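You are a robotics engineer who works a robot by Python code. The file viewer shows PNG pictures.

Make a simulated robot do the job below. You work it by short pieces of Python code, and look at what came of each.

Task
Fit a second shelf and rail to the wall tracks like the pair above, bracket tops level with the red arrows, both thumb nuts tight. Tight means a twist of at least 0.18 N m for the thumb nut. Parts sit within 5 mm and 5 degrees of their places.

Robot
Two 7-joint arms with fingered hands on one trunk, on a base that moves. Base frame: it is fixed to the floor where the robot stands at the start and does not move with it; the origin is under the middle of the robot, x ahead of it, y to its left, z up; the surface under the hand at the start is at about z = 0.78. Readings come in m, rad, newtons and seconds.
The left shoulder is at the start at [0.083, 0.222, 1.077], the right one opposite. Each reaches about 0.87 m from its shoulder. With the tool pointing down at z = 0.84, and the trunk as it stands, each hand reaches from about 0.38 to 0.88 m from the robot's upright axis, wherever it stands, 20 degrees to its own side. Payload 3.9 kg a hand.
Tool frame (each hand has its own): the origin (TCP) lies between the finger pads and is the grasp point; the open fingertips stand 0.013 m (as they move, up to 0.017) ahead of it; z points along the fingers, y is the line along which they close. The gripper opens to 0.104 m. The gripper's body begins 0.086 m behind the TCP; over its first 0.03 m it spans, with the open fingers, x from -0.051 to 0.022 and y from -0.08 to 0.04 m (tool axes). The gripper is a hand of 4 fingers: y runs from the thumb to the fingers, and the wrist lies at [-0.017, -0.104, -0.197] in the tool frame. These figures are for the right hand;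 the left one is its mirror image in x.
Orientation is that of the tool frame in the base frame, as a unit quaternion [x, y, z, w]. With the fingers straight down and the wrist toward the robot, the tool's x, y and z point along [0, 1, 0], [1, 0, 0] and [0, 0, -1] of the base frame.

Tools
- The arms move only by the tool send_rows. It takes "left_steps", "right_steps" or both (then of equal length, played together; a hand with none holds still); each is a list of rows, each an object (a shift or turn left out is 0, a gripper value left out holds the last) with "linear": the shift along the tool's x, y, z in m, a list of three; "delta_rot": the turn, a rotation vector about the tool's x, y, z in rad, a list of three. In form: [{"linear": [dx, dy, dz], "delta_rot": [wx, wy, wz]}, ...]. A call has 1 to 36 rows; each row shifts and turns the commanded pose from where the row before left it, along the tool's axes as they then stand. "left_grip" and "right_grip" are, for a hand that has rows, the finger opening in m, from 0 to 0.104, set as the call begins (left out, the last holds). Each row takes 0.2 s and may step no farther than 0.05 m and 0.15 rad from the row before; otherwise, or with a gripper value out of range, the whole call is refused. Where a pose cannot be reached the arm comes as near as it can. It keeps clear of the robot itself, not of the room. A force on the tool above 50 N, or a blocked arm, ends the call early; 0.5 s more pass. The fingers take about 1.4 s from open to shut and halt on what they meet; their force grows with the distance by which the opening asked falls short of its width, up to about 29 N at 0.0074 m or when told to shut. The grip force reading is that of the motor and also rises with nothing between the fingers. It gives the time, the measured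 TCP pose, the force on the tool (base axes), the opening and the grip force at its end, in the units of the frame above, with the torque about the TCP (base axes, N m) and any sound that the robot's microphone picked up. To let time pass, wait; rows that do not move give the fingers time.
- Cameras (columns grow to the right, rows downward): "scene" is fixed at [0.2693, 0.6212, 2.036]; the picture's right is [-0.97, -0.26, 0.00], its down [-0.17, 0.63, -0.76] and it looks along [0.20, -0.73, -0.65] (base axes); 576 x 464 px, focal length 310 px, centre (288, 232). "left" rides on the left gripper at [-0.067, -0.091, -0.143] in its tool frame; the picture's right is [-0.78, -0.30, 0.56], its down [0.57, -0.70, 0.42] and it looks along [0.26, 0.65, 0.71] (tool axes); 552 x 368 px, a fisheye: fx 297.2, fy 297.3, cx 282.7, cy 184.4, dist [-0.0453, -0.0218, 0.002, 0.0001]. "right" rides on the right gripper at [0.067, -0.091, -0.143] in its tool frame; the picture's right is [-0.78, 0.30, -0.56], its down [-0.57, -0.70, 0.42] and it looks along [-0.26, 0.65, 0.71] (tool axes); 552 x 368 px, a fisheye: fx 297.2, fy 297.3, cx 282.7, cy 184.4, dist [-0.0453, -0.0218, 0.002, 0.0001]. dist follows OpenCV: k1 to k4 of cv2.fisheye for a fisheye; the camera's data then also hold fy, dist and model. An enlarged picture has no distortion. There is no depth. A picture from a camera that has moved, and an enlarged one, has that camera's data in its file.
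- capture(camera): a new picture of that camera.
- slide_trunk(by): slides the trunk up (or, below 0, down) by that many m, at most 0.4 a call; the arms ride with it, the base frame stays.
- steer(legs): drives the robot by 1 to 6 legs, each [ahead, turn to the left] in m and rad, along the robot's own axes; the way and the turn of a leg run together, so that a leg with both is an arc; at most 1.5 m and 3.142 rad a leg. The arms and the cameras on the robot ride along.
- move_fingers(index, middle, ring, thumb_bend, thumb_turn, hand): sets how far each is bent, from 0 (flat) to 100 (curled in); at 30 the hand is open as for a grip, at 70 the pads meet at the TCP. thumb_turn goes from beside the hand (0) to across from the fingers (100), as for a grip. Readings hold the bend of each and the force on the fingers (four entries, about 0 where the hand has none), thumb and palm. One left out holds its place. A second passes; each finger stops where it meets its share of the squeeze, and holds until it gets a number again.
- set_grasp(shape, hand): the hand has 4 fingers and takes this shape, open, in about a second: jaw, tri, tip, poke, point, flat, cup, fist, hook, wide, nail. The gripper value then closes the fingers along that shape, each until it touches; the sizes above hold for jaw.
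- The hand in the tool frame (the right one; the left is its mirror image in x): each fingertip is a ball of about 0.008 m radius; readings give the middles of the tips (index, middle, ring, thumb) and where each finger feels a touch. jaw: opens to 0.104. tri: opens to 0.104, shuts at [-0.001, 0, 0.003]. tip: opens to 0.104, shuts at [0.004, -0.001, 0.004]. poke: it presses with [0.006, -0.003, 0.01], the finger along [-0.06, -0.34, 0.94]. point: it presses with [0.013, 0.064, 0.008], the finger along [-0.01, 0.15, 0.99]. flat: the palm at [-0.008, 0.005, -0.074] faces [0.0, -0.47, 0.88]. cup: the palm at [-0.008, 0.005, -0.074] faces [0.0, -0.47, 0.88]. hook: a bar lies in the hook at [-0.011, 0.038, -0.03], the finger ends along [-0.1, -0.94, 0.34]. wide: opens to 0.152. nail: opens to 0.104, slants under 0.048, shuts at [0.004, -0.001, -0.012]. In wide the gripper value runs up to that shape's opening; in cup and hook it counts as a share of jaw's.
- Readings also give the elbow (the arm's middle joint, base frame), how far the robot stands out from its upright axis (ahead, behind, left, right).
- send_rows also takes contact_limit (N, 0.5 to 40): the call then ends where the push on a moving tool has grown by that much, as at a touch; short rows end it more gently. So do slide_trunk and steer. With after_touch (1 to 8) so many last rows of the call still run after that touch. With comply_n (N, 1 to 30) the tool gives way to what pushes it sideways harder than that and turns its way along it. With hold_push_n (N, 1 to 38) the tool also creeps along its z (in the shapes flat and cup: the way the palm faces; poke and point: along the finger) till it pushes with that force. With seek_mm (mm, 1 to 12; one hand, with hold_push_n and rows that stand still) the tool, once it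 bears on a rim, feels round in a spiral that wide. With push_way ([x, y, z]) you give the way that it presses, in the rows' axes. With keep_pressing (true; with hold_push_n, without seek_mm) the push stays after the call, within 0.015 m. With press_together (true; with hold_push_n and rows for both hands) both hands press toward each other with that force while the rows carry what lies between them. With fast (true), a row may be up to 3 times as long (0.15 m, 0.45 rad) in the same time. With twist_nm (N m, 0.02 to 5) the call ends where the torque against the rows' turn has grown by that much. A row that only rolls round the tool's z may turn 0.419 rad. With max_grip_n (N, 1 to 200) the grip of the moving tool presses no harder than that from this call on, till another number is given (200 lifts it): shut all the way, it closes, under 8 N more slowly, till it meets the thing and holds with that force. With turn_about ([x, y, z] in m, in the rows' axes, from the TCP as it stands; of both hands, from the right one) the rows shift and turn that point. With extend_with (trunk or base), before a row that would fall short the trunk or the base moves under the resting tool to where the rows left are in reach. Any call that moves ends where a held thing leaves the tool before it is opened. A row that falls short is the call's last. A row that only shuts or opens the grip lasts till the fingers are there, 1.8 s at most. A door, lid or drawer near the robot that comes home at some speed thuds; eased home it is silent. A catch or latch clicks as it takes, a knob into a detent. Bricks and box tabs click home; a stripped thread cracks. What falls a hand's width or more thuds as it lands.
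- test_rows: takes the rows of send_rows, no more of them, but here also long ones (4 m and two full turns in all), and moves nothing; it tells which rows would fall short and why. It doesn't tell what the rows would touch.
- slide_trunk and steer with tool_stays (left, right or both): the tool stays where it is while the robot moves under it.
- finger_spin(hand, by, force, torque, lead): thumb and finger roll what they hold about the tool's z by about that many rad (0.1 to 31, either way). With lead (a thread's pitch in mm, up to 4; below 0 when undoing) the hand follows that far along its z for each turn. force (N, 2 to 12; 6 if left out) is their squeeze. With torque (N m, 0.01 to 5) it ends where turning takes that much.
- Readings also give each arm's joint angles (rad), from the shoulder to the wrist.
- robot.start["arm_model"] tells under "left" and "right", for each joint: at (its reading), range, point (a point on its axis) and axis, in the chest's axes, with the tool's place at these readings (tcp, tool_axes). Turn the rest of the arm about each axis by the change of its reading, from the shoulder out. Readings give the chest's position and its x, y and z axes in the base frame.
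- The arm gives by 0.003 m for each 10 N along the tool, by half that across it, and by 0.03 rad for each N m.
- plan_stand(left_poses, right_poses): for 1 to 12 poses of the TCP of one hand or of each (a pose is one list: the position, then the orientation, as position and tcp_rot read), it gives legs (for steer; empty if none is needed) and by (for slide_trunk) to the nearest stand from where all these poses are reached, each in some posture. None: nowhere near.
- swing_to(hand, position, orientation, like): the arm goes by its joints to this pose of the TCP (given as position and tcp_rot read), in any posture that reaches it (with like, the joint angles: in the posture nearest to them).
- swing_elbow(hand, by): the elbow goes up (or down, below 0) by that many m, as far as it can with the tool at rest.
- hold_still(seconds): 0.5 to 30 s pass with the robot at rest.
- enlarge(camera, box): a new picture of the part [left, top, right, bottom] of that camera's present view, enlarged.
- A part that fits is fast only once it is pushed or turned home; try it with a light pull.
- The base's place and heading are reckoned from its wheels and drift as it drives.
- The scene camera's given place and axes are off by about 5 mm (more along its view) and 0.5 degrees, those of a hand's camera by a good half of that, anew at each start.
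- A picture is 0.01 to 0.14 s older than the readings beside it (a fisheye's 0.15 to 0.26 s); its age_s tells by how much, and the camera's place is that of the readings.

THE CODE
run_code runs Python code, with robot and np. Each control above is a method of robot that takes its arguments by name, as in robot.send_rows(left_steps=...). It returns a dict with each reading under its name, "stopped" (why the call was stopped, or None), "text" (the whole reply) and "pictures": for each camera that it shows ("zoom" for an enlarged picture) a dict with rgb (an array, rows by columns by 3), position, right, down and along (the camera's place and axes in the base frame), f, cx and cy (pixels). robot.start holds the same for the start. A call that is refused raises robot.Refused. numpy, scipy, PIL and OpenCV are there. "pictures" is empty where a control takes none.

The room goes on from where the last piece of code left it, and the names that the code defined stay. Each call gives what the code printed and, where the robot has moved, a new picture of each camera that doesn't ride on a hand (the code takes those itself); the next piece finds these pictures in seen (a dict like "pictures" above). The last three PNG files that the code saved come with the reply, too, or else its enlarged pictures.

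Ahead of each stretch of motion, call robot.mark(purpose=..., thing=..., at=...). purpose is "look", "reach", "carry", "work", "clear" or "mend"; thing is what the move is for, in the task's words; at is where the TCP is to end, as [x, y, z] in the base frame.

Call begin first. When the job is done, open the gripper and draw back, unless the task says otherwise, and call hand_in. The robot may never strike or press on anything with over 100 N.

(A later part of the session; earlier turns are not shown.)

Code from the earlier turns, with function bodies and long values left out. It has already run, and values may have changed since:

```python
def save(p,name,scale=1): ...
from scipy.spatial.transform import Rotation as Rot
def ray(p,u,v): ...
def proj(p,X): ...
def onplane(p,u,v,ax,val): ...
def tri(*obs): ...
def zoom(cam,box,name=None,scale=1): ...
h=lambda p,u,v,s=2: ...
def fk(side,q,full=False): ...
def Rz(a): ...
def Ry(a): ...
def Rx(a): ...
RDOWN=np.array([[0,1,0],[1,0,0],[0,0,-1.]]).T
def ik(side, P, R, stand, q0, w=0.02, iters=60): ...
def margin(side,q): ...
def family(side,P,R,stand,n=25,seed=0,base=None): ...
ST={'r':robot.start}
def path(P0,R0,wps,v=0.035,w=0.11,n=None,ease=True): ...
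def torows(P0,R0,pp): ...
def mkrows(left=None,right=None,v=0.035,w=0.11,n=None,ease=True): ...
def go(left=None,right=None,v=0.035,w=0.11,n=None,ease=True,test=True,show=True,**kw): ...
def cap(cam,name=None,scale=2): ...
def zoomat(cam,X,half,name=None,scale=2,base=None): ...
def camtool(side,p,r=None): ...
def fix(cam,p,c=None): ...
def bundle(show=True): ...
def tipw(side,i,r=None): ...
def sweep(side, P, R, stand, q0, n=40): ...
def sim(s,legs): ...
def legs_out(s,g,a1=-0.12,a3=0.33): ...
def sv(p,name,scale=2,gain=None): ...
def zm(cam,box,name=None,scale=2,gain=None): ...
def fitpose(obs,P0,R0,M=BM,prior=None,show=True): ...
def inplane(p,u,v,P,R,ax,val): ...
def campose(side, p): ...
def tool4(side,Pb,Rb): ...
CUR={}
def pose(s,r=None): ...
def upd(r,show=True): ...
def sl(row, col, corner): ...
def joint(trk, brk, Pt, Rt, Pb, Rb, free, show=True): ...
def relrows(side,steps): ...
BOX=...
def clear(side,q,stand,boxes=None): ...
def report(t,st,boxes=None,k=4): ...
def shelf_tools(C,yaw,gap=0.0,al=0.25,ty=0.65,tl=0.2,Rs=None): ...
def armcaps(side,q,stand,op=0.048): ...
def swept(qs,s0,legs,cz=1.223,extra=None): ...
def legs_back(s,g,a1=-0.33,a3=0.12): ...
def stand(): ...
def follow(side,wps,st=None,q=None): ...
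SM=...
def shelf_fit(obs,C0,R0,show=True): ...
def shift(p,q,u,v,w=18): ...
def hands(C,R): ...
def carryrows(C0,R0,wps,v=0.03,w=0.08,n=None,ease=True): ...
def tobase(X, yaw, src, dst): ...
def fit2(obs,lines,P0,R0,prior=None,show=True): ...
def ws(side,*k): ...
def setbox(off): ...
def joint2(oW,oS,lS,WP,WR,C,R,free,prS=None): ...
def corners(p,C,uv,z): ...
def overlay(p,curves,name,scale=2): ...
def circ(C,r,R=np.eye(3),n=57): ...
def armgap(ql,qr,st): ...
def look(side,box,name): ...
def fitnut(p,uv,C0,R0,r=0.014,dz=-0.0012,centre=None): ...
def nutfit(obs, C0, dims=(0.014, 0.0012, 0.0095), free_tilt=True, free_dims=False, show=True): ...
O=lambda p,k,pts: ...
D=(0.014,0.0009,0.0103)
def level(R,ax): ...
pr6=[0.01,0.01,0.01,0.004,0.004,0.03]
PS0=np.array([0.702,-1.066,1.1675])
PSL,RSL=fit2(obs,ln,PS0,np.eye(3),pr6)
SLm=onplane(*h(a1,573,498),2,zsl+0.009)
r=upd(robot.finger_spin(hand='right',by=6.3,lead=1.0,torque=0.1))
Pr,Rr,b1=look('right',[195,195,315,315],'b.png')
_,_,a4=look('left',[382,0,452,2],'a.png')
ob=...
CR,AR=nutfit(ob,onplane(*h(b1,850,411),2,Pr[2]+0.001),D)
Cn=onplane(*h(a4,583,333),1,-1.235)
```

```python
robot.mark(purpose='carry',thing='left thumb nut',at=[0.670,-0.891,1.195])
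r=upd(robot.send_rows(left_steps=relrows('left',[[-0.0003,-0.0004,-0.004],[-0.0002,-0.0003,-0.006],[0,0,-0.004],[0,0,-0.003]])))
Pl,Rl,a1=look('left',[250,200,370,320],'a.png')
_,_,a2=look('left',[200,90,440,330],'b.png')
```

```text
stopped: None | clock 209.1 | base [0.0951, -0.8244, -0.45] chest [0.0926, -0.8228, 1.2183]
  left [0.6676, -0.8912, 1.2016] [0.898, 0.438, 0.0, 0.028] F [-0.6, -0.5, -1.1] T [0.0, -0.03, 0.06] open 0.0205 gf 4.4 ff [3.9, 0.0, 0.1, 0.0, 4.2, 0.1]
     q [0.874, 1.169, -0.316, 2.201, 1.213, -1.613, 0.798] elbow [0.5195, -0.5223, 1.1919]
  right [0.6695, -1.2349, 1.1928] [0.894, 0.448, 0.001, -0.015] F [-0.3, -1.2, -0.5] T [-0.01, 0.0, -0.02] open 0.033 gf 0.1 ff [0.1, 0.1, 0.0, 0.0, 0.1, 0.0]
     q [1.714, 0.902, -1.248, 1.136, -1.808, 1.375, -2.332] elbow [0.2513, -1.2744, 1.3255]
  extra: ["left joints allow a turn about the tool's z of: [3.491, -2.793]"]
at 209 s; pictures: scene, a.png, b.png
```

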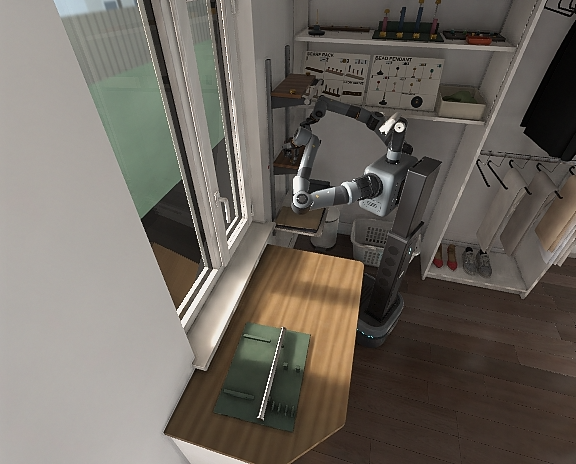

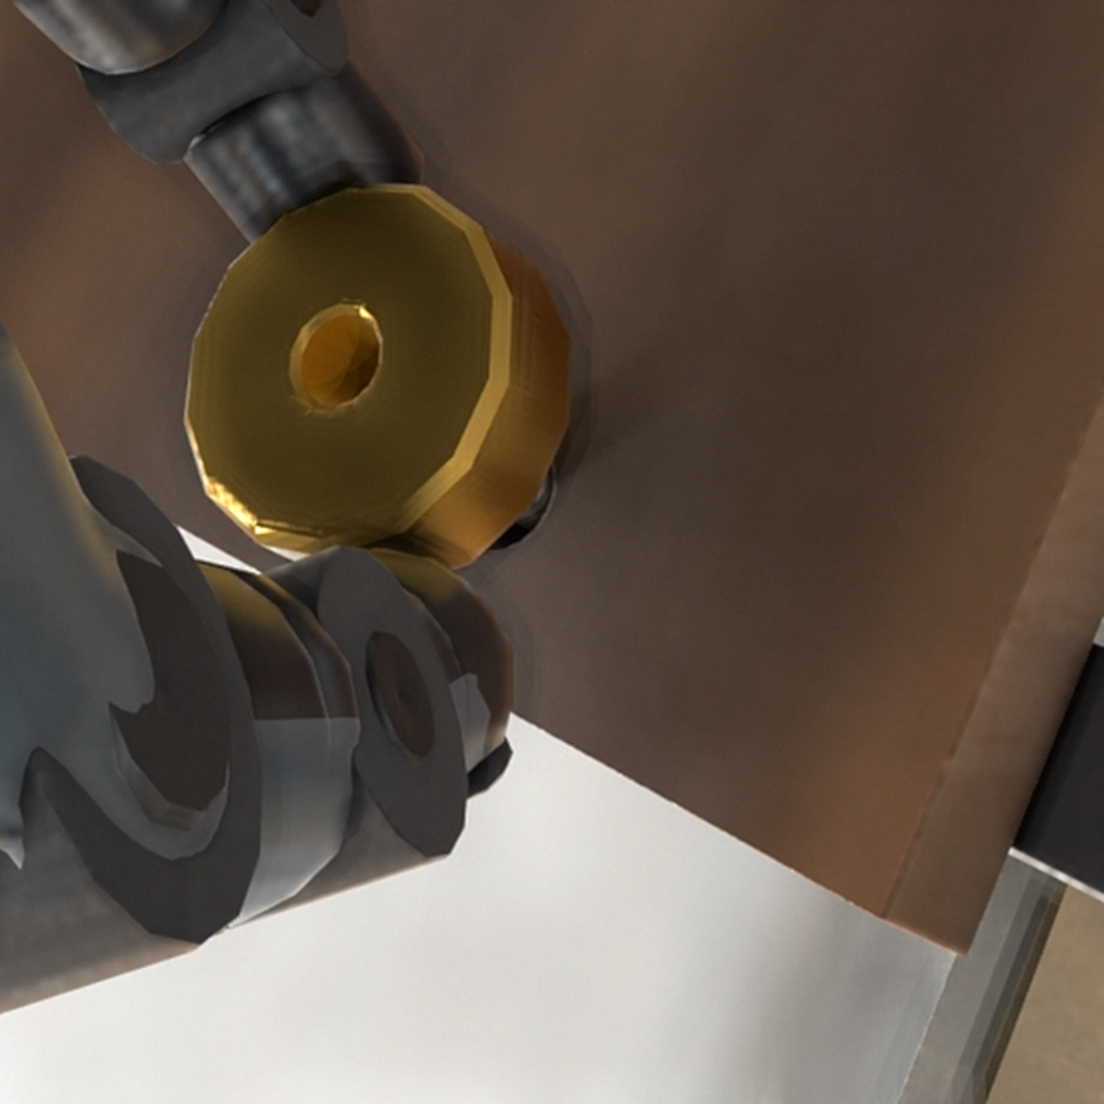

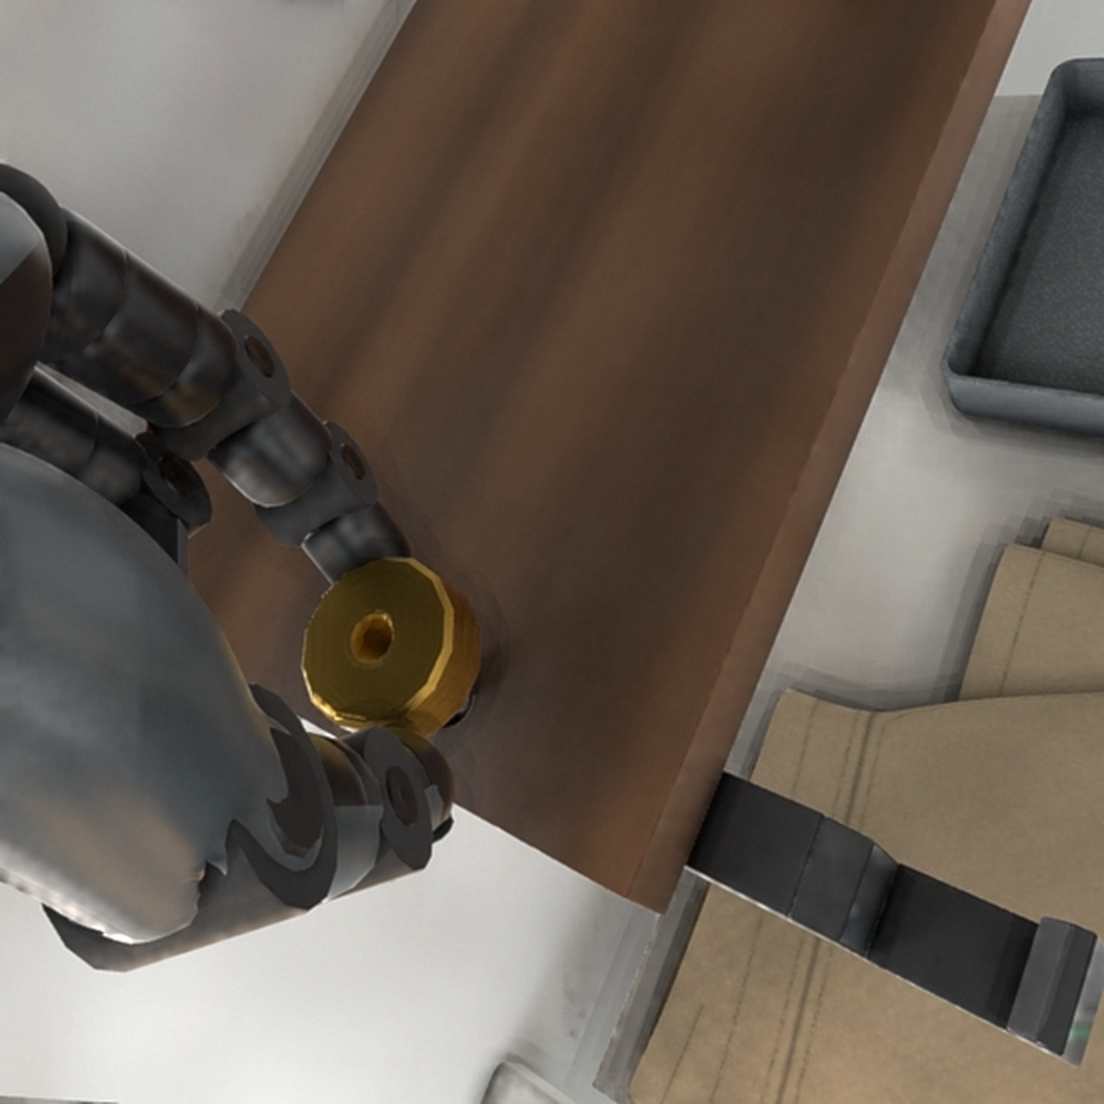

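```python
sl_in=RSL.T@(SLm-PSL); print('stud in shelf',sl_in.round(4))
obs=[(*h(a1,885,918),SM['FL']),(*h(a1,965,954),SM['FLb']),(*h(a2,628,897),SM['FL'])]
ln=[(*h(a2,416,0),SM['BL'],[0,1,0]),(*h(a2,241,311),SM['BL'],[0,1,0]),(*h(a2,997,0),SM['FL'],[0,1,0]),(*h(a2,1031,0),SM['FLb'],[0,1,0]),(*h(a1,178,526),SM['FL'],[1,0,0]),(*h(a1,511,712),SM['FL'],[1,0,0])]
PS2,RS2=fit2(obs,ln,PS0,np.eye(3),pr6)
S=PS2+RS2@sl_in; CL=Pl+Rl@np.array([-0.0054,-0.0014,-0.0001])
print('stud',S.round(4),'nut top',CL.round(4),'stud-nut',(S-CL).round(4))
H=PS2+RS2@SM['hL']
overlay(a1,[(circ(H,0.005),'red'),(circ(CL,0.0128),'red'),(np.array([CL,CL-[0,0,0.028]]),'cyan'),(np.array([S,S-[0,0,0.009]]),'white')],'a.png')
```

```text
stud in shelf [-0.0333  0.1692  0.017 ]
res mm [0.1 0.4 0.2] [-0.3  0.3  0.4 -0.2  0.   0.1] sd [0.0006 0.0002 0.0008 0.0036 0.0039 0.0025] 
  -> [ 0.7007 -1.0632  1.1664] [-0.0016 -0.0012  0.0103]
stud [ 0.6656 -0.8943  1.1831] nut top [ 0.6639 -0.8948  1.2034] stud-nut [ 0.0017  0.0005 -0.0203]
at 209 s; pictures: a.png
```

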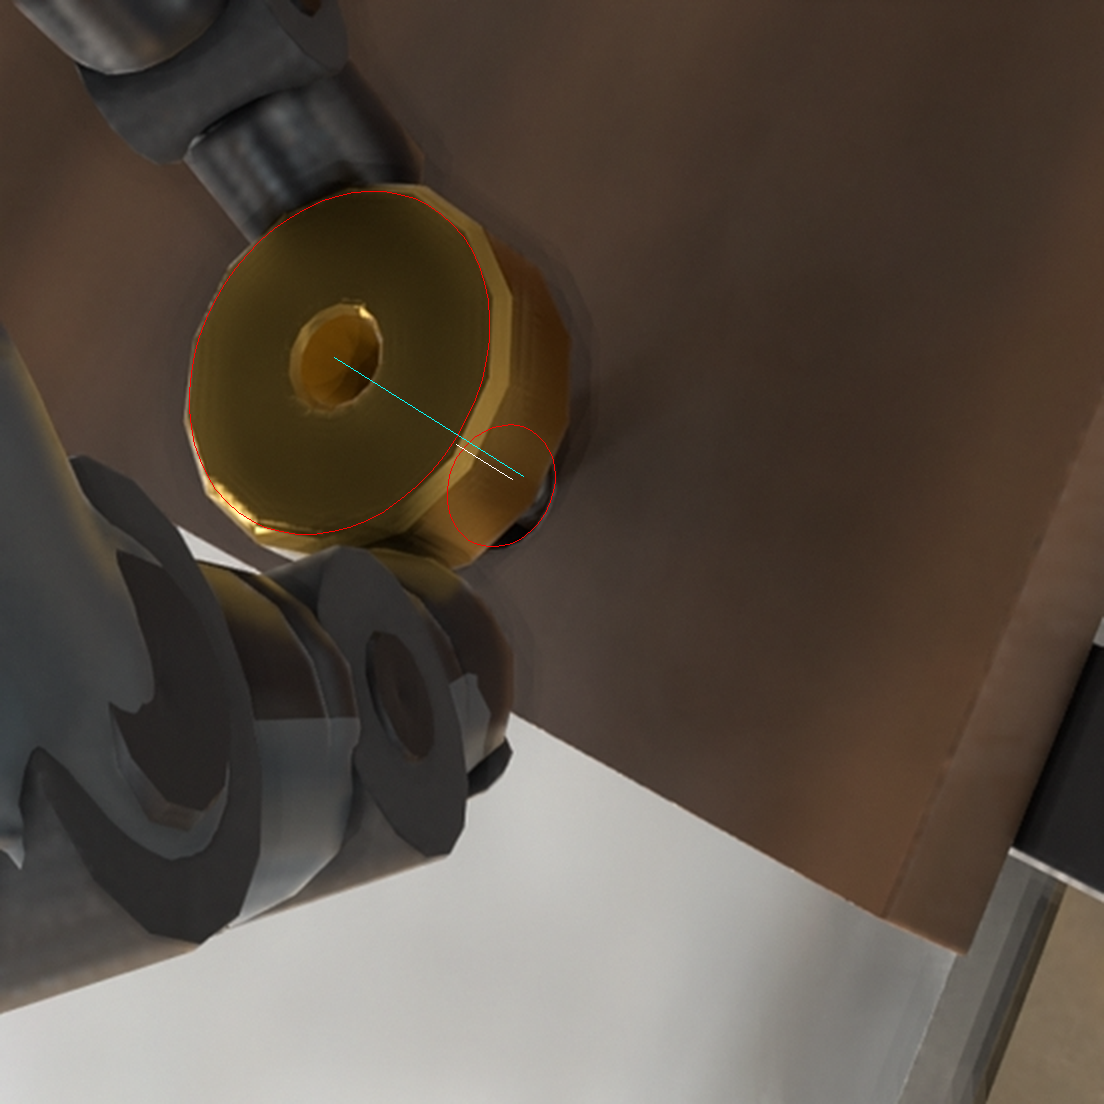

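```python
r=upd(robot.send_rows(left_steps=relrows('left',[[0.0012,0.0003,-0.0005],[0.0006,0.0002,-0.001],[0,0,-0.0015]]+[[0,0,-0.001]]*9),contact_limit=2.5))
print(r['left_touch'])
Pl,Rl,a1=look('left',[250,200,370,320],'a.png')
_,_,a2=look('left',[200,90,440,330],'b.png')
```

```text
stopped: stopped in row 12 (left hand): the force on the tool changed by as much as was asked; the commanded pose now lies on the row's line, as far along as the tool got | clock 212.2 | base [0.0951, -0.8244, -0.45] chest [0.0926, -0.8229, 1.2183]
  left [0.671, -0.8893, 1.1922] [0.898, 0.438, 0.0, 0.028] F [1.2, -0.9, 0.9] T [0.04, 0.02, -0.01] open 0.0229 gf 5.8 ff [5.5, 0.0, 0.0, 0.0, 4.7, 0.1]
     q [0.846, 1.171, -0.318, 2.204, 1.197, -1.593, 0.791] elbow [0.5165, -0.5198, 1.1893]
  right [0.6695, -1.235, 1.1927] [0.894, 0.448, 0.001, -0.015] F [0.4, -0.5, -0.3] T [0.0, 0.0, 0.02] open 0.033 gf 0.0 ff [0.1, 0.0, 0.0, 0.0, 0.0, 0.0]
     q [1.714, 0.902, -1.248, 1.136, -1.808, 1.375, -2.332] elbow [0.2513, -1.2744, 1.3255]
  extra: ["left joints allow a turn about the tool's z of: [3.491, -2.793]", "stopped in row 12 (left hand): the force on the tool changed by as much as was asked; the commanded pose now lies on the row's line, as far along as the tool got"]
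[[-0.0076, 0.0129, 0.004], None, None, [-0.0032, -0.0136, 0.0038]]
at 212 s; pictures: scene, a.png, b.png
```

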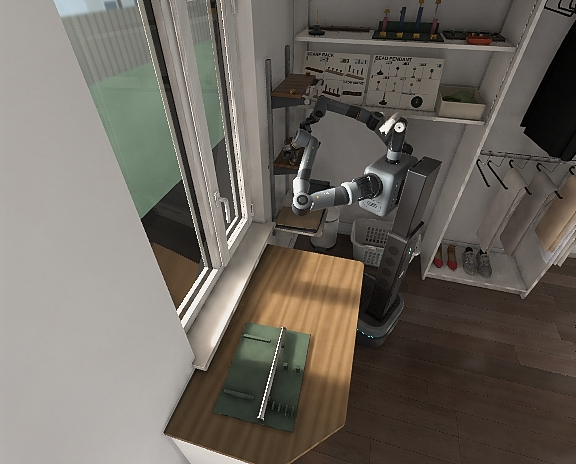

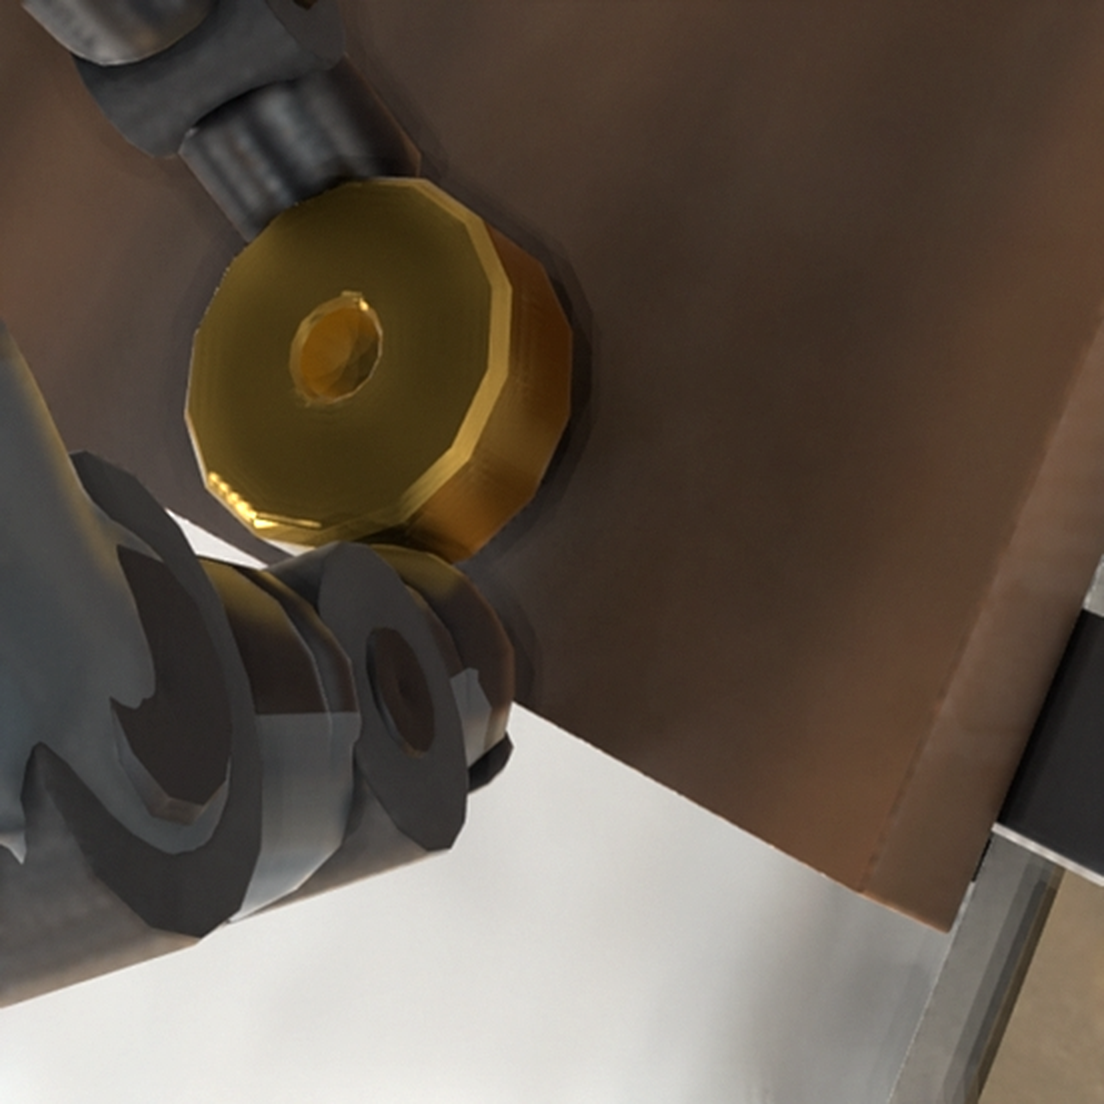

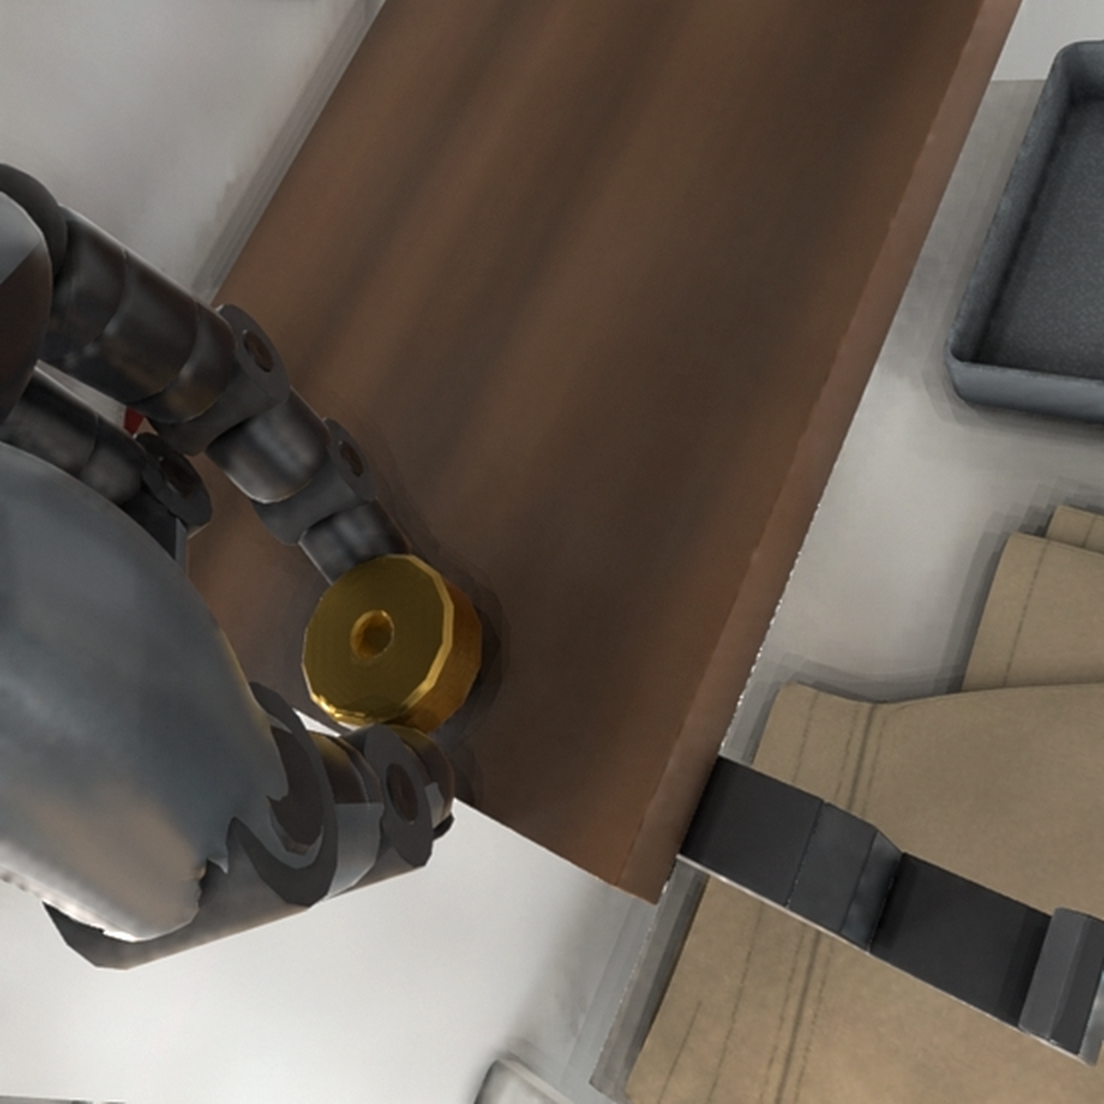

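```python
st=stand(); NB={k:v for k,v in BOX.items() if k not in('shelf','studL','studR','brL','brR')}
def yawof(R): return np.degrees(np.arctan2(R[1,1],R[0,1]))
print(yawof(Rl),yawof(pose('right')[1]))
NL=np.array([0.666,-0.8945,1.1875]); NR=np.array([0.6695,-1.235,1.1875]); cL=np.array([-0.0052,-0.001,0.0037]); cR=np.array([0.0045,-0.001,0.0037])
out={}
for side,N,c,ys in (('left',NL,cL,[-38,-60,-80,-100,-110,-80,-40,-10,5,15,25]),('right',NR,cR,[-37,-60,-80,-92,-100,-70,-40,-25,-15,-10,-5])):
    q=np.array(ST['r'][side+'_joint angles']); out[side]=[]
    for y in ys:
        R=Rz(np.radians(y))@RDOWN; q,e,W=ik(side,N-R@c,R,st,q); out[side].append(q)
        print(side,y,round(e,4),round(margin(side,q).min(),2),q.round(2),clear(side,q,st,NB)[:2])
print([armgap(a,b,st) for a,b in zip(out['left'],out['right'])])
```

```text
-38.02636849073041 -36.756088802263655
left -38 0.0 0.33 [ 0.9   1.16 -0.36  2.18  1.22 -1.65  0.79] [(0.023, 'knuck', 'trkL'), (0.037, 'tips', 'trkL')]
left -60 0.0 0.42 [ 0.87  1.14 -0.28  2.09  1.42 -1.55  0.37] [(0.033, 'knuck', 'trkL'), (0.042, 'tips', 'trkL')]
left -80 0.0 0.43 [ 0.89  1.09 -0.24  1.96  1.61 -1.58 -0.01] [(0.049, 'palm', 'trkL'), (0.056, 'knuck', 'trkL')]
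left -100 0.0 0.33 [ 0.96  1.02 -0.25  1.81  1.77 -1.68 -0.36] [(0.04, 'barrel', 'wall'), (0.048, 'neck', 'trkL')]
left -110 0.0 0.25 [ 1.01  0.98 -0.26  1.73  1.83 -1.76 -0.52] [(0.023, 'barrel', 'wall'), (0.037, 'neck', 'wall')]
left -80 0.0001 0.45 [ 0.9   1.11 -0.26  1.96  1.63 -1.55 -0.02] [(0.049, 'palm', 'trkL'), (0.056, 'knuck', 'trkL')]
left -40 0.0001 0.34 [ 0.92  1.22 -0.4   2.18  1.27 -1.58  0.77] [(0.023, 'knuck', 'trkL'), (0.037, 'tips', 'trkL')]
left -10 0.0001 0.15 [ 1.07  1.16 -0.58  2.21  1.09 -1.86  1.31] [(0.034, 'knuck', 'trkL'), (0.047, 'tips', 'trkL')]
left 5 0.0002 0.02 [ 1.19  1.14 -0.71  2.18  1.1  -1.99  1.59] [(0.038, 'knuck', 'trkL'), (0.051, 'tips', 'trkL')]
left 15 0.0002 0.02 [ 1.38  1.2  -0.92  2.16  1.21 -1.99  1.81] [(0.038, 'knuck', 'trkL'), (0.051, 'tips', 'trkL')]
left 25 0.0002 0.02 [ 1.57  1.22 -1.13  2.12  1.33 -1.99  2.01] [(0.041, 'knuck', 'trkL'), (0.053, 'tips', 'trkL')]
right -37 0.0002 0.64 [ 1.71  0.93 -1.26  1.18 -1.83  1.37 -2.31] [(0.042, 'barrel', 'upBrR'), (0.044, 'knuck', 'trkR')]
right -60 0.0 0.43 [ 1.79  0.81 -1.33  1.09 -1.92  1.57 -1.94] [(0.036, 'barrel', 'upBrR'), (0.043, 'fore', 'upBrR')]
right -80 0.0 0.25 [ 1.84  0.67 -1.37  0.91 -1.95  1.75 -1.69] [(0.038, 'barrel', 'upBrR2'), (0.04, 'barrel', 'upBrR')]
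right -92 0.0002 0.16 [ 1.86  0.57 -1.39  0.75 -1.96  1.85 -1.57] [(0.031, 'barrel', 'upBrR2'), (0.036, 'cam', 'wall')]
right -100 0.0002 0.1 [ 1.87  0.49 -1.4   0.61 -1.97  1.91 -1.51] [(0.025, 'cam', 'wall'), (0.027, 'barrel', 'upBrR2')]
right -70 0.0001 0.34 [ 1.82  0.75 -1.36  1.01 -1.94  1.66 -1.81] [(0.037, 'barrel', 'upBrR'), (0.046, 'barrel', 'upBrR2')]
right -40 0.0001 0.62 [ 1.73  0.92 -1.28  1.17 -1.84  1.39 -2.26] [(0.041, 'barrel', 'upBrR'), (0.047, 'fore', 'upBrR')]
right -25 0.0 0.46 [ 1.67  0.96 -1.22  1.18 -1.74  1.28 -2.55] [(0.037, 'knuck', 'trkR'), (0.047, 'elbow', 'closet')]
right -15 0.0001 0.24 [ 1.63  0.98 -1.19  1.16 -1.66  1.22 -2.76] [(0.035, 'knuck', 'trkR'), (0.043, 'elbow', 'closet')]
right -10 0.0 0.13 [ 1.61  0.98 -1.16  1.14 -1.61  1.21 -2.88] [(0.034, 'knuck', 'trkR'), (0.042, 'elbow', 'closet')]
right -5 0.0037 0.02 [ 1.59  0.97 -1.14  1.12 -1.57  1.2  -2.98] [(0.034, 'knuck', 'trkR'), (0.042, 'elbow', 'closet')]
[(0.19, 'palm', 'cam'), (0.173, 'palm', 'cam'), (0.179, 'palm', 'barrel'), (0.167, 'palm', 'barrel'), (0.159, 'palm', 'barrel'), (0.173, 'palm', 'cam'), (0.187, 'palm', 'cam'), (0.15, 'cam', 'cam'), (0.132, 'cam', 'cam'), (0.124, 'cam', 'cam'), (0.122, 'cam', 'cam')]
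at 212 s; pictures: none, as the robot has not moved
```

```python
Pr,Rr=campose('right',cap('right'))
nutR=Pr+Rr@np.array([-0.0018,-0.0001,-0.0027])
RR3=Rz(np.radians(yawof(Rr)))@RDOWN
G=nutR-RR3@np.array([0.003,0.0015,-0.0025]); print(G-Pr)
CUR['right']=(Pr,Rr)
robot.mark(purpose='work',thing='thumb nuts',at=G.round(3).tolist())
r=upd(robot.send_rows(**mkrows(None,[(G,RR3)],n=2)),False)
r=upd(robot.send_rows(right_steps=[{}],right_grip=0.0,max_grip_n=8),False); print(r['right_touch'],r['right_wrist_force'],r['right_finger forces'])
def turnrows(R,c,ang,n,dz=0.,ease=False,Rend=None):
    # turn by ang (rad, about the world's up) round the vertical through tool point c
    P=np.zeros(3); N=R@c; out=[]
    u=np.arange(1,n+1)/n
    if ease: u=0.5*(1-np.cos(np.pi*u))*0.6+0.4*u
    Rf=Rz(ang)@R; fixv=np.zeros(3) if Rend is None else Rot.from_matrix(Rf.T@Rend).as_rotvec()
    for f in u:
        Ri=Rz(ang*f)@R@Rot.from_rotvec(fixv*f).as_matrix(); out.append((N+[0,0,dz*f]-Ri@c,Ri))
    return torows(P,R,out)
def mid(side,r=None):
    t=(r or ST['r'])[side+'_touch']; return (np.array(t[0])+np.array(t[3]))/2
print(mid('left'),mid('right'))
aL=np.radians(-100-yawof(pose('left')[1])); aR=np.radians(-90-yawof(pose('right')[1]))
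a=dict(left_steps=turnrows(pose('left')[1],cL,aL,8,-0.0002),right_steps=turnrows(pose('right')[1],cR,aR,8,-0.0002))
print(robot.test_rows(**a)['text'][:60])
r=upd(robot.send_rows(**a,twist_nm=0.1)); print(mid('left'),mid('right'))
TURN={'left':-aL,'right':-aR}
Pl,Rl,a1=look('left',[230,180,370,320],'a.png'); Pr,Rr,b1=look('right',[195,180,335,320],'b.png')
```

```text
[-0.0041 -0.003   0.0002]
[[0.0076, 0.0121, 0.0046], None, None, [0.0011, -0.0141, 0.0029]] [1.4, -0.4, -0.3] [7.2, 0.0, 0.1, 0.1, 6.5, 0.0]
[-0.0062 -0.0012  0.0034] [ 0.0043 -0.001   0.0037]
every row is in reach
left fingertips at the last pose, as n
stopped: None | clock 216.8 | base [0.0951, -0.8244, -0.45] chest [0.0948, -0.8247, 1.2187]
  left [0.6728, -0.896, 1.1921] [0.996, -0.087, -0.014, 0.026] F [3.7, -2.8, 1.1] T [0.0, 0.01, 0.05] open 0.0224 gf 9.6 ff [9.2, 0.0, 0.0, 0.1, 8.2, 0.0]
     q [0.93, 0.995, -0.202, 1.789, 1.778, -1.677, -0.377] elbow [0.5344, -0.5636, 1.1732]
  right [0.6636, -1.2337, 1.1922] [1.0, 0.001, -0.002, -0.001] F [2.0, 0.1, 0.5] T [-0.02, 0.01, 0.03] open 0.022 gf 8.2 ff [8.0, 0.0, 0.0, 0.1, 7.3, 0.1]
     q [1.862, 0.585, -1.388, 0.77, -1.958, 1.836, -1.599] elbow [0.3137, -1.1964, 1.3457]
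  extra: ["left joints allow a turn about the tool's z of: [1.396, -3.84]", "right joints allow a turn about the tool's z of: [0.349, -1.396]"]
[-0.0057 -0.0009  0.0034] [ 0.0045 -0.0011  0.0034]
at 217 s; pictures: scene, a.png, b.png
```

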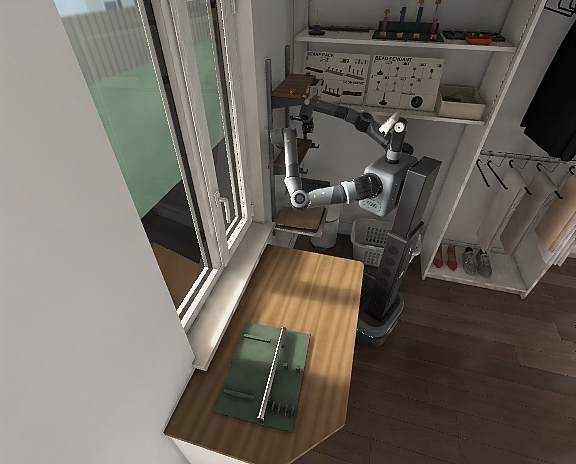

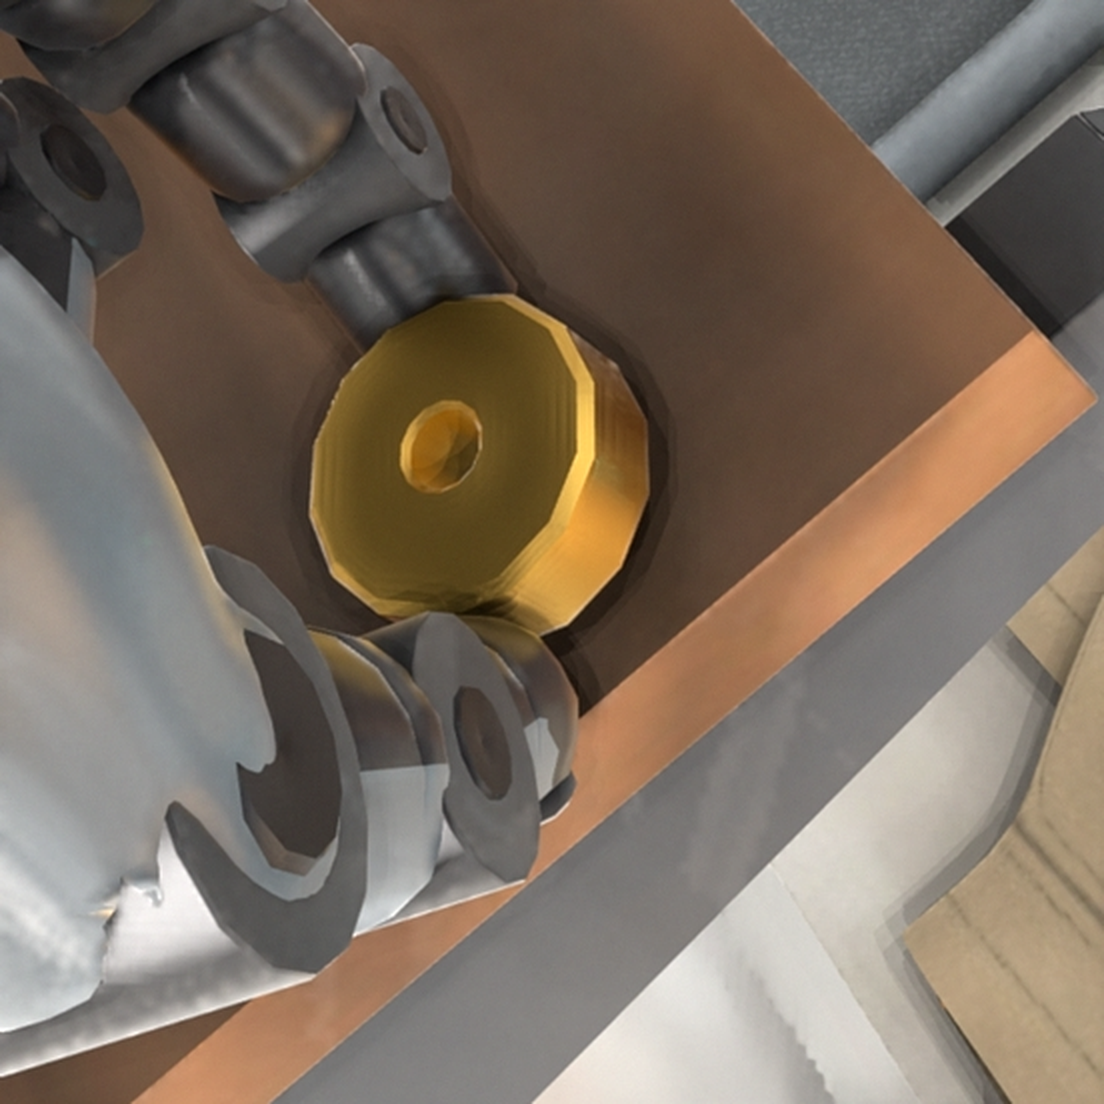

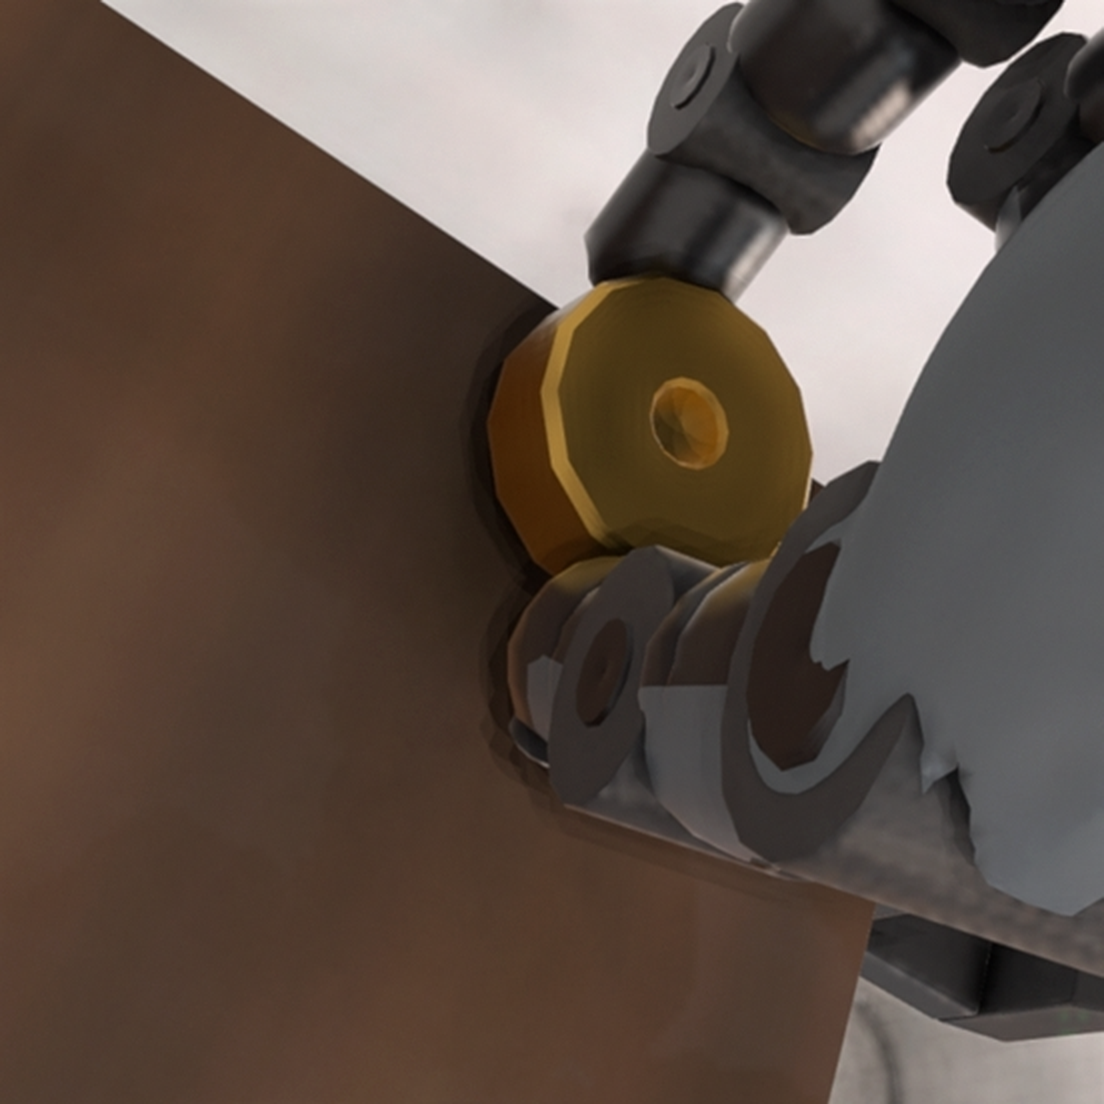

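```python
CC={'left':cL,'right':cR}; Y0={'left':-3,'right':-14}; Y1={'left':-100,'right':-90}
Fm={s:np.array(ST['r'][s+'_wrist_force']) for s in CC}
def stroke(sides,grip=8,twist=0.1,dz=-0.0001):
    a={}
    for s in sides:
        R=pose(s)[1]; ang=np.radians(Y0[s]-yawof(R)); rows=turnrows(R,CC[s],ang,6,dz,True,Rz(np.radians(Y0[s]))@RDOWN)
        sh=np.clip(Fm[s]*[1,1,0]*0.00015,-0.0007,0.0007)
        a[s+'_steps']=[{'linear':(R.T@sh).tolist()},{}]+rows; a[s+'_grip']=0.04
    r=upd(robot.send_rows(**a,fast=True),False)
    if r['stopped']: print('return stopped',r['stopped']); return False
    a={}
    for s in sides: a[s+'_steps']=[{}]; a[s+'_grip']=0.0
    r=upd(robot.send_rows(**a,max_grip_n=grip),False); F0={s:np.array(r[s+'_wrist_force']) for s in sides}; y0={s:yawof(pose(s)[1]) for s in sides}
    m0={s:mid(s) for s in sides}
    n=int(np.ceil(max(abs(np.radians(Y1[s]-y0[s])) for s in sides)/0.148))
    a={s+'_steps':turnrows(pose(s)[1],CC[s],np.radians(Y1[s]-y0[s]),n,0.) for s in sides}
    r=upd(robot.send_rows(**a,twist_nm=twist),False)
    for s in sides:
        F1=np.array(r[s+'_wrist_force']); Fm[s]=(F0[s]+F1)/2; TURN[s]+=np.radians(y0[s]-yawof(pose(s)[1]))
        print(s,'turns',round(TURN[s]/6.283,2),'yaw',round(y0[s]),round(yawof(pose(s)[1])),'z',r[s+'_position'][2],'F0',F0[s],'F1',F1,'T',r[s+'_ft_torque'],'mid',m0[s].round(4),'ff',r[s+'_finger forces'][0],'elb',r[s+'_elbow'])
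    print('  clock',r['clock'],r['stopped'],[l for l in r['text'].split('\n') if 'sound' in l or 'short' in l])
    return r['stopped'] is None and all(np.linalg.norm(Fm[s])<9 for s in sides)
for i in range(3):
    if not stroke(['left','right']): break
Pl,Rl,a1=look('left',[230,180,370,320],'a.png'); Pr,Rr,b1=look('right',[195,180,335,320],'b.png')
```

```text
left turns 0.44 yaw -3 -100 z 1.1918 F0 [-0.4 -0.6  0.2] F1 [-2.1 -1.6 -0.8] T [-0.02, -0.01, 0.02] mid [-0.0037 -0.0024  0.0038] ff 8.4 elb [0.5306, -0.5399, 1.2185]
right turns 0.36 yaw -14 -90 z 1.1929 F0 [ 2.2  0.6 -1. ] F1 [ 4.4 -0.1  2.1] T [0.0, 0.0, 0.0] mid [ 0.0035 -0.0008  0.0044] ff 9.7 elb [0.3088, -1.2013, 1.3394]
  clock 225.2 None []
left turns 0.71 yaw -3 -100 z 1.1915 F0 [ 1.9 -0.9  0. ] F1 [-1.7  0.4 -0.3] T [0.0, -0.01, 0.02] mid [-0.0038 -0.002   0.0027] ff 7.7 elb [0.5324, -0.5385, 1.2215]
right turns 0.57 yaw -14 -90 z 1.1915 F0 [ 0.1 -0.3  0.6] F1 [ 2.  -1.3  0.3] T [0.01, 0.03, 0.01] mid [ 0.0039 -0.0015  0.0036] ff 6.9 elb [0.3131, -1.194, 1.3402]
  clock 234.5 None []
left turns 0.98 yaw -3 -100 z 1.1921 F0 [ 0.2 -2.5  0.1] F1 [-3.4  0.4 -0.2] T [0.01, 0.01, 0.05] mid [-0.0052 -0.0014  0.004 ] ff 7.8 elb [0.531, -0.5341, 1.2304]
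right turns 0.78 yaw -14 -90 z 1.1931 F0 [-0.2  0.1 -0.3] F1 [ 2.  -0.5 -0.3] T [0.02, 0.0, 0.01] mid [ 0.0038 -0.0012  0.0032] ff 7.6 elb [0.3163, -1.1955, 1.3417]
  clock 243.4 None []
at 243 s; pictures: scene, a.png, b.png
```

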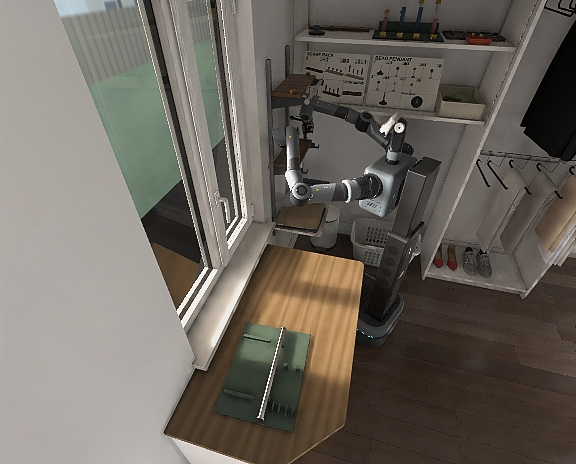

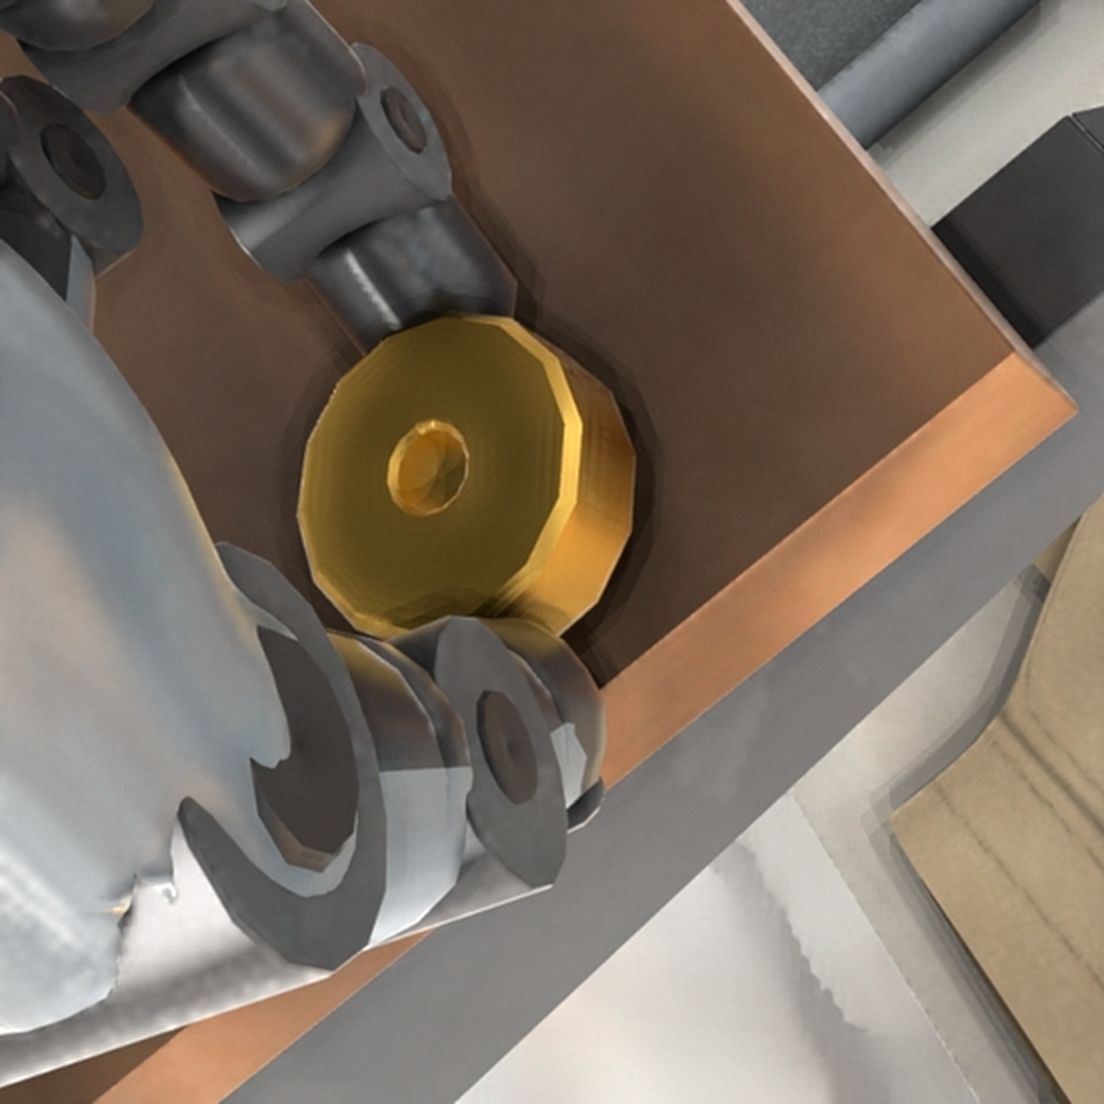

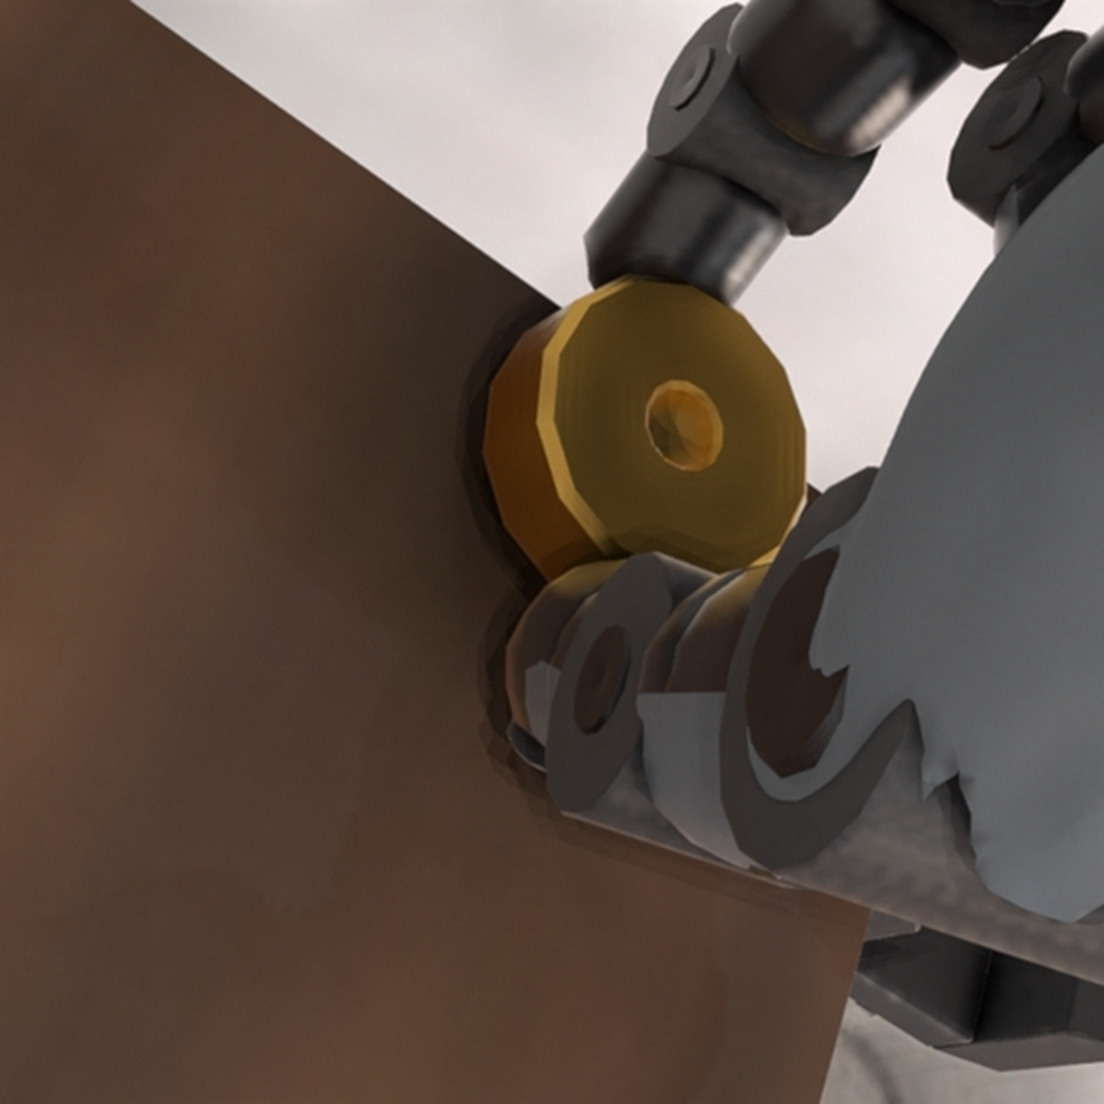

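```python
def heightL(p,nut,FL,FLb=None):
    # nut top over the shelf top, from the known stud place relative to the corner
    zs=1.1755; F=onplane(*h(p,*FL),2,zs); S=F+Rz(0.01)@[0.0417,-0.0158,0]
    o,d=ray(*h(p,*nut)); t=((S-o)[:2]@d[:2])/(d[:2]@d[:2]); X=o+t*d
    return round(X[2]-zs,4),(X-S)[:2].round(4)
print(heightL(a1,(428,468),(1013,352)))
for i in range(4):
    if not stroke(['left','right']): break
Pl,Rl,a1=look('left',[230,180,370,320],'a.png'); Pr,Rr,b1=look('right',[195,180,335,320],'b.png')
```

```text
(np.float64(0.0188), array([-0.0015, -0.0007]))
left turns 1.25 yaw -3 -100 z 1.1925 F0 [ 2.2 -2.  -0.1] F1 [ 2.2 -0.5 -0.6] T [0.01, -0.02, 0.03] mid [-0.004  -0.0005  0.003 ] ff 7.3 elb [0.5274, -0.534, 1.2295]
right turns 0.99 yaw -14 -90 z 1.1924 F0 [-0.2  1.8  0. ] F1 [ 1.5 -0.7  0.2] T [0.01, -0.02, 0.05] mid [ 0.0029 -0.0012  0.0036] ff 4.7 elb [0.3151, -1.1938, 1.3412]
  clock 252.1 None []
left turns 1.53 yaw -3 -100 z 1.192 F0 [ 3.1 -1.1  0.6] F1 [ 0.2 -1.   0.5] T [-0.03, -0.01, 0.02] mid [-0.0048 -0.001   0.0038] ff 7.5 elb [0.5254, -0.5391, 1.2315]
right turns 1.2 yaw -14 -90 z 1.1913 F0 [ 0.  -0.2  0.5] F1 [ 1.6 -0.9  0.3] T [0.0, 0.02, 0.04] mid [ 0.0034 -0.0014  0.004 ] ff 8.5 elb [0.3173, -1.1916, 1.3454]
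  clock 260.3 None []
left turns 1.8 yaw -3 -100 z 1.1928 F0 [ 0.  -0.4 -0.3] F1 [-2.4 -0.7 -0.7] T [-0.01, -0.01, 0.05] mid [-0.0046 -0.0012  0.0036] ff 7.5 elb [0.524, -0.5303, 1.2377]
right turns 1.41 yaw -14 -90 z 1.1912 F0 [1.5 0.1 0.4] F1 [ 3.3 -2.6  1.1] T [-0.02, -0.05, 0.04] mid [ 0.003  -0.0014  0.0028] ff 7.6 elb [0.3113, -1.1943, 1.3454]
  clock 267.9 None []
left turns 2.07 yaw -3 -100 z 1.1929 F0 [-0.2 -0.4  0. ] F1 [-0.4 -0.1  0.8] T [-0.01, 0.02, 0.05] mid [-0.0053 -0.0008  0.0032] ff 2.7 elb [0.525, -0.535, 1.2332]
right turns 1.62 yaw -14 -90 z 1.1923 F0 [-0.7  0.4 -1.1] F1 [ 0.  -1.7 -0.3] T [0.01, 0.03, 0.03] mid [ 0.0034 -0.0018  0.0036] ff 8.0 elb [0.3149, -1.1959, 1.3436]
  clock 275.8 None []
at 276 s; pictures: scene, a.png, b.png
```

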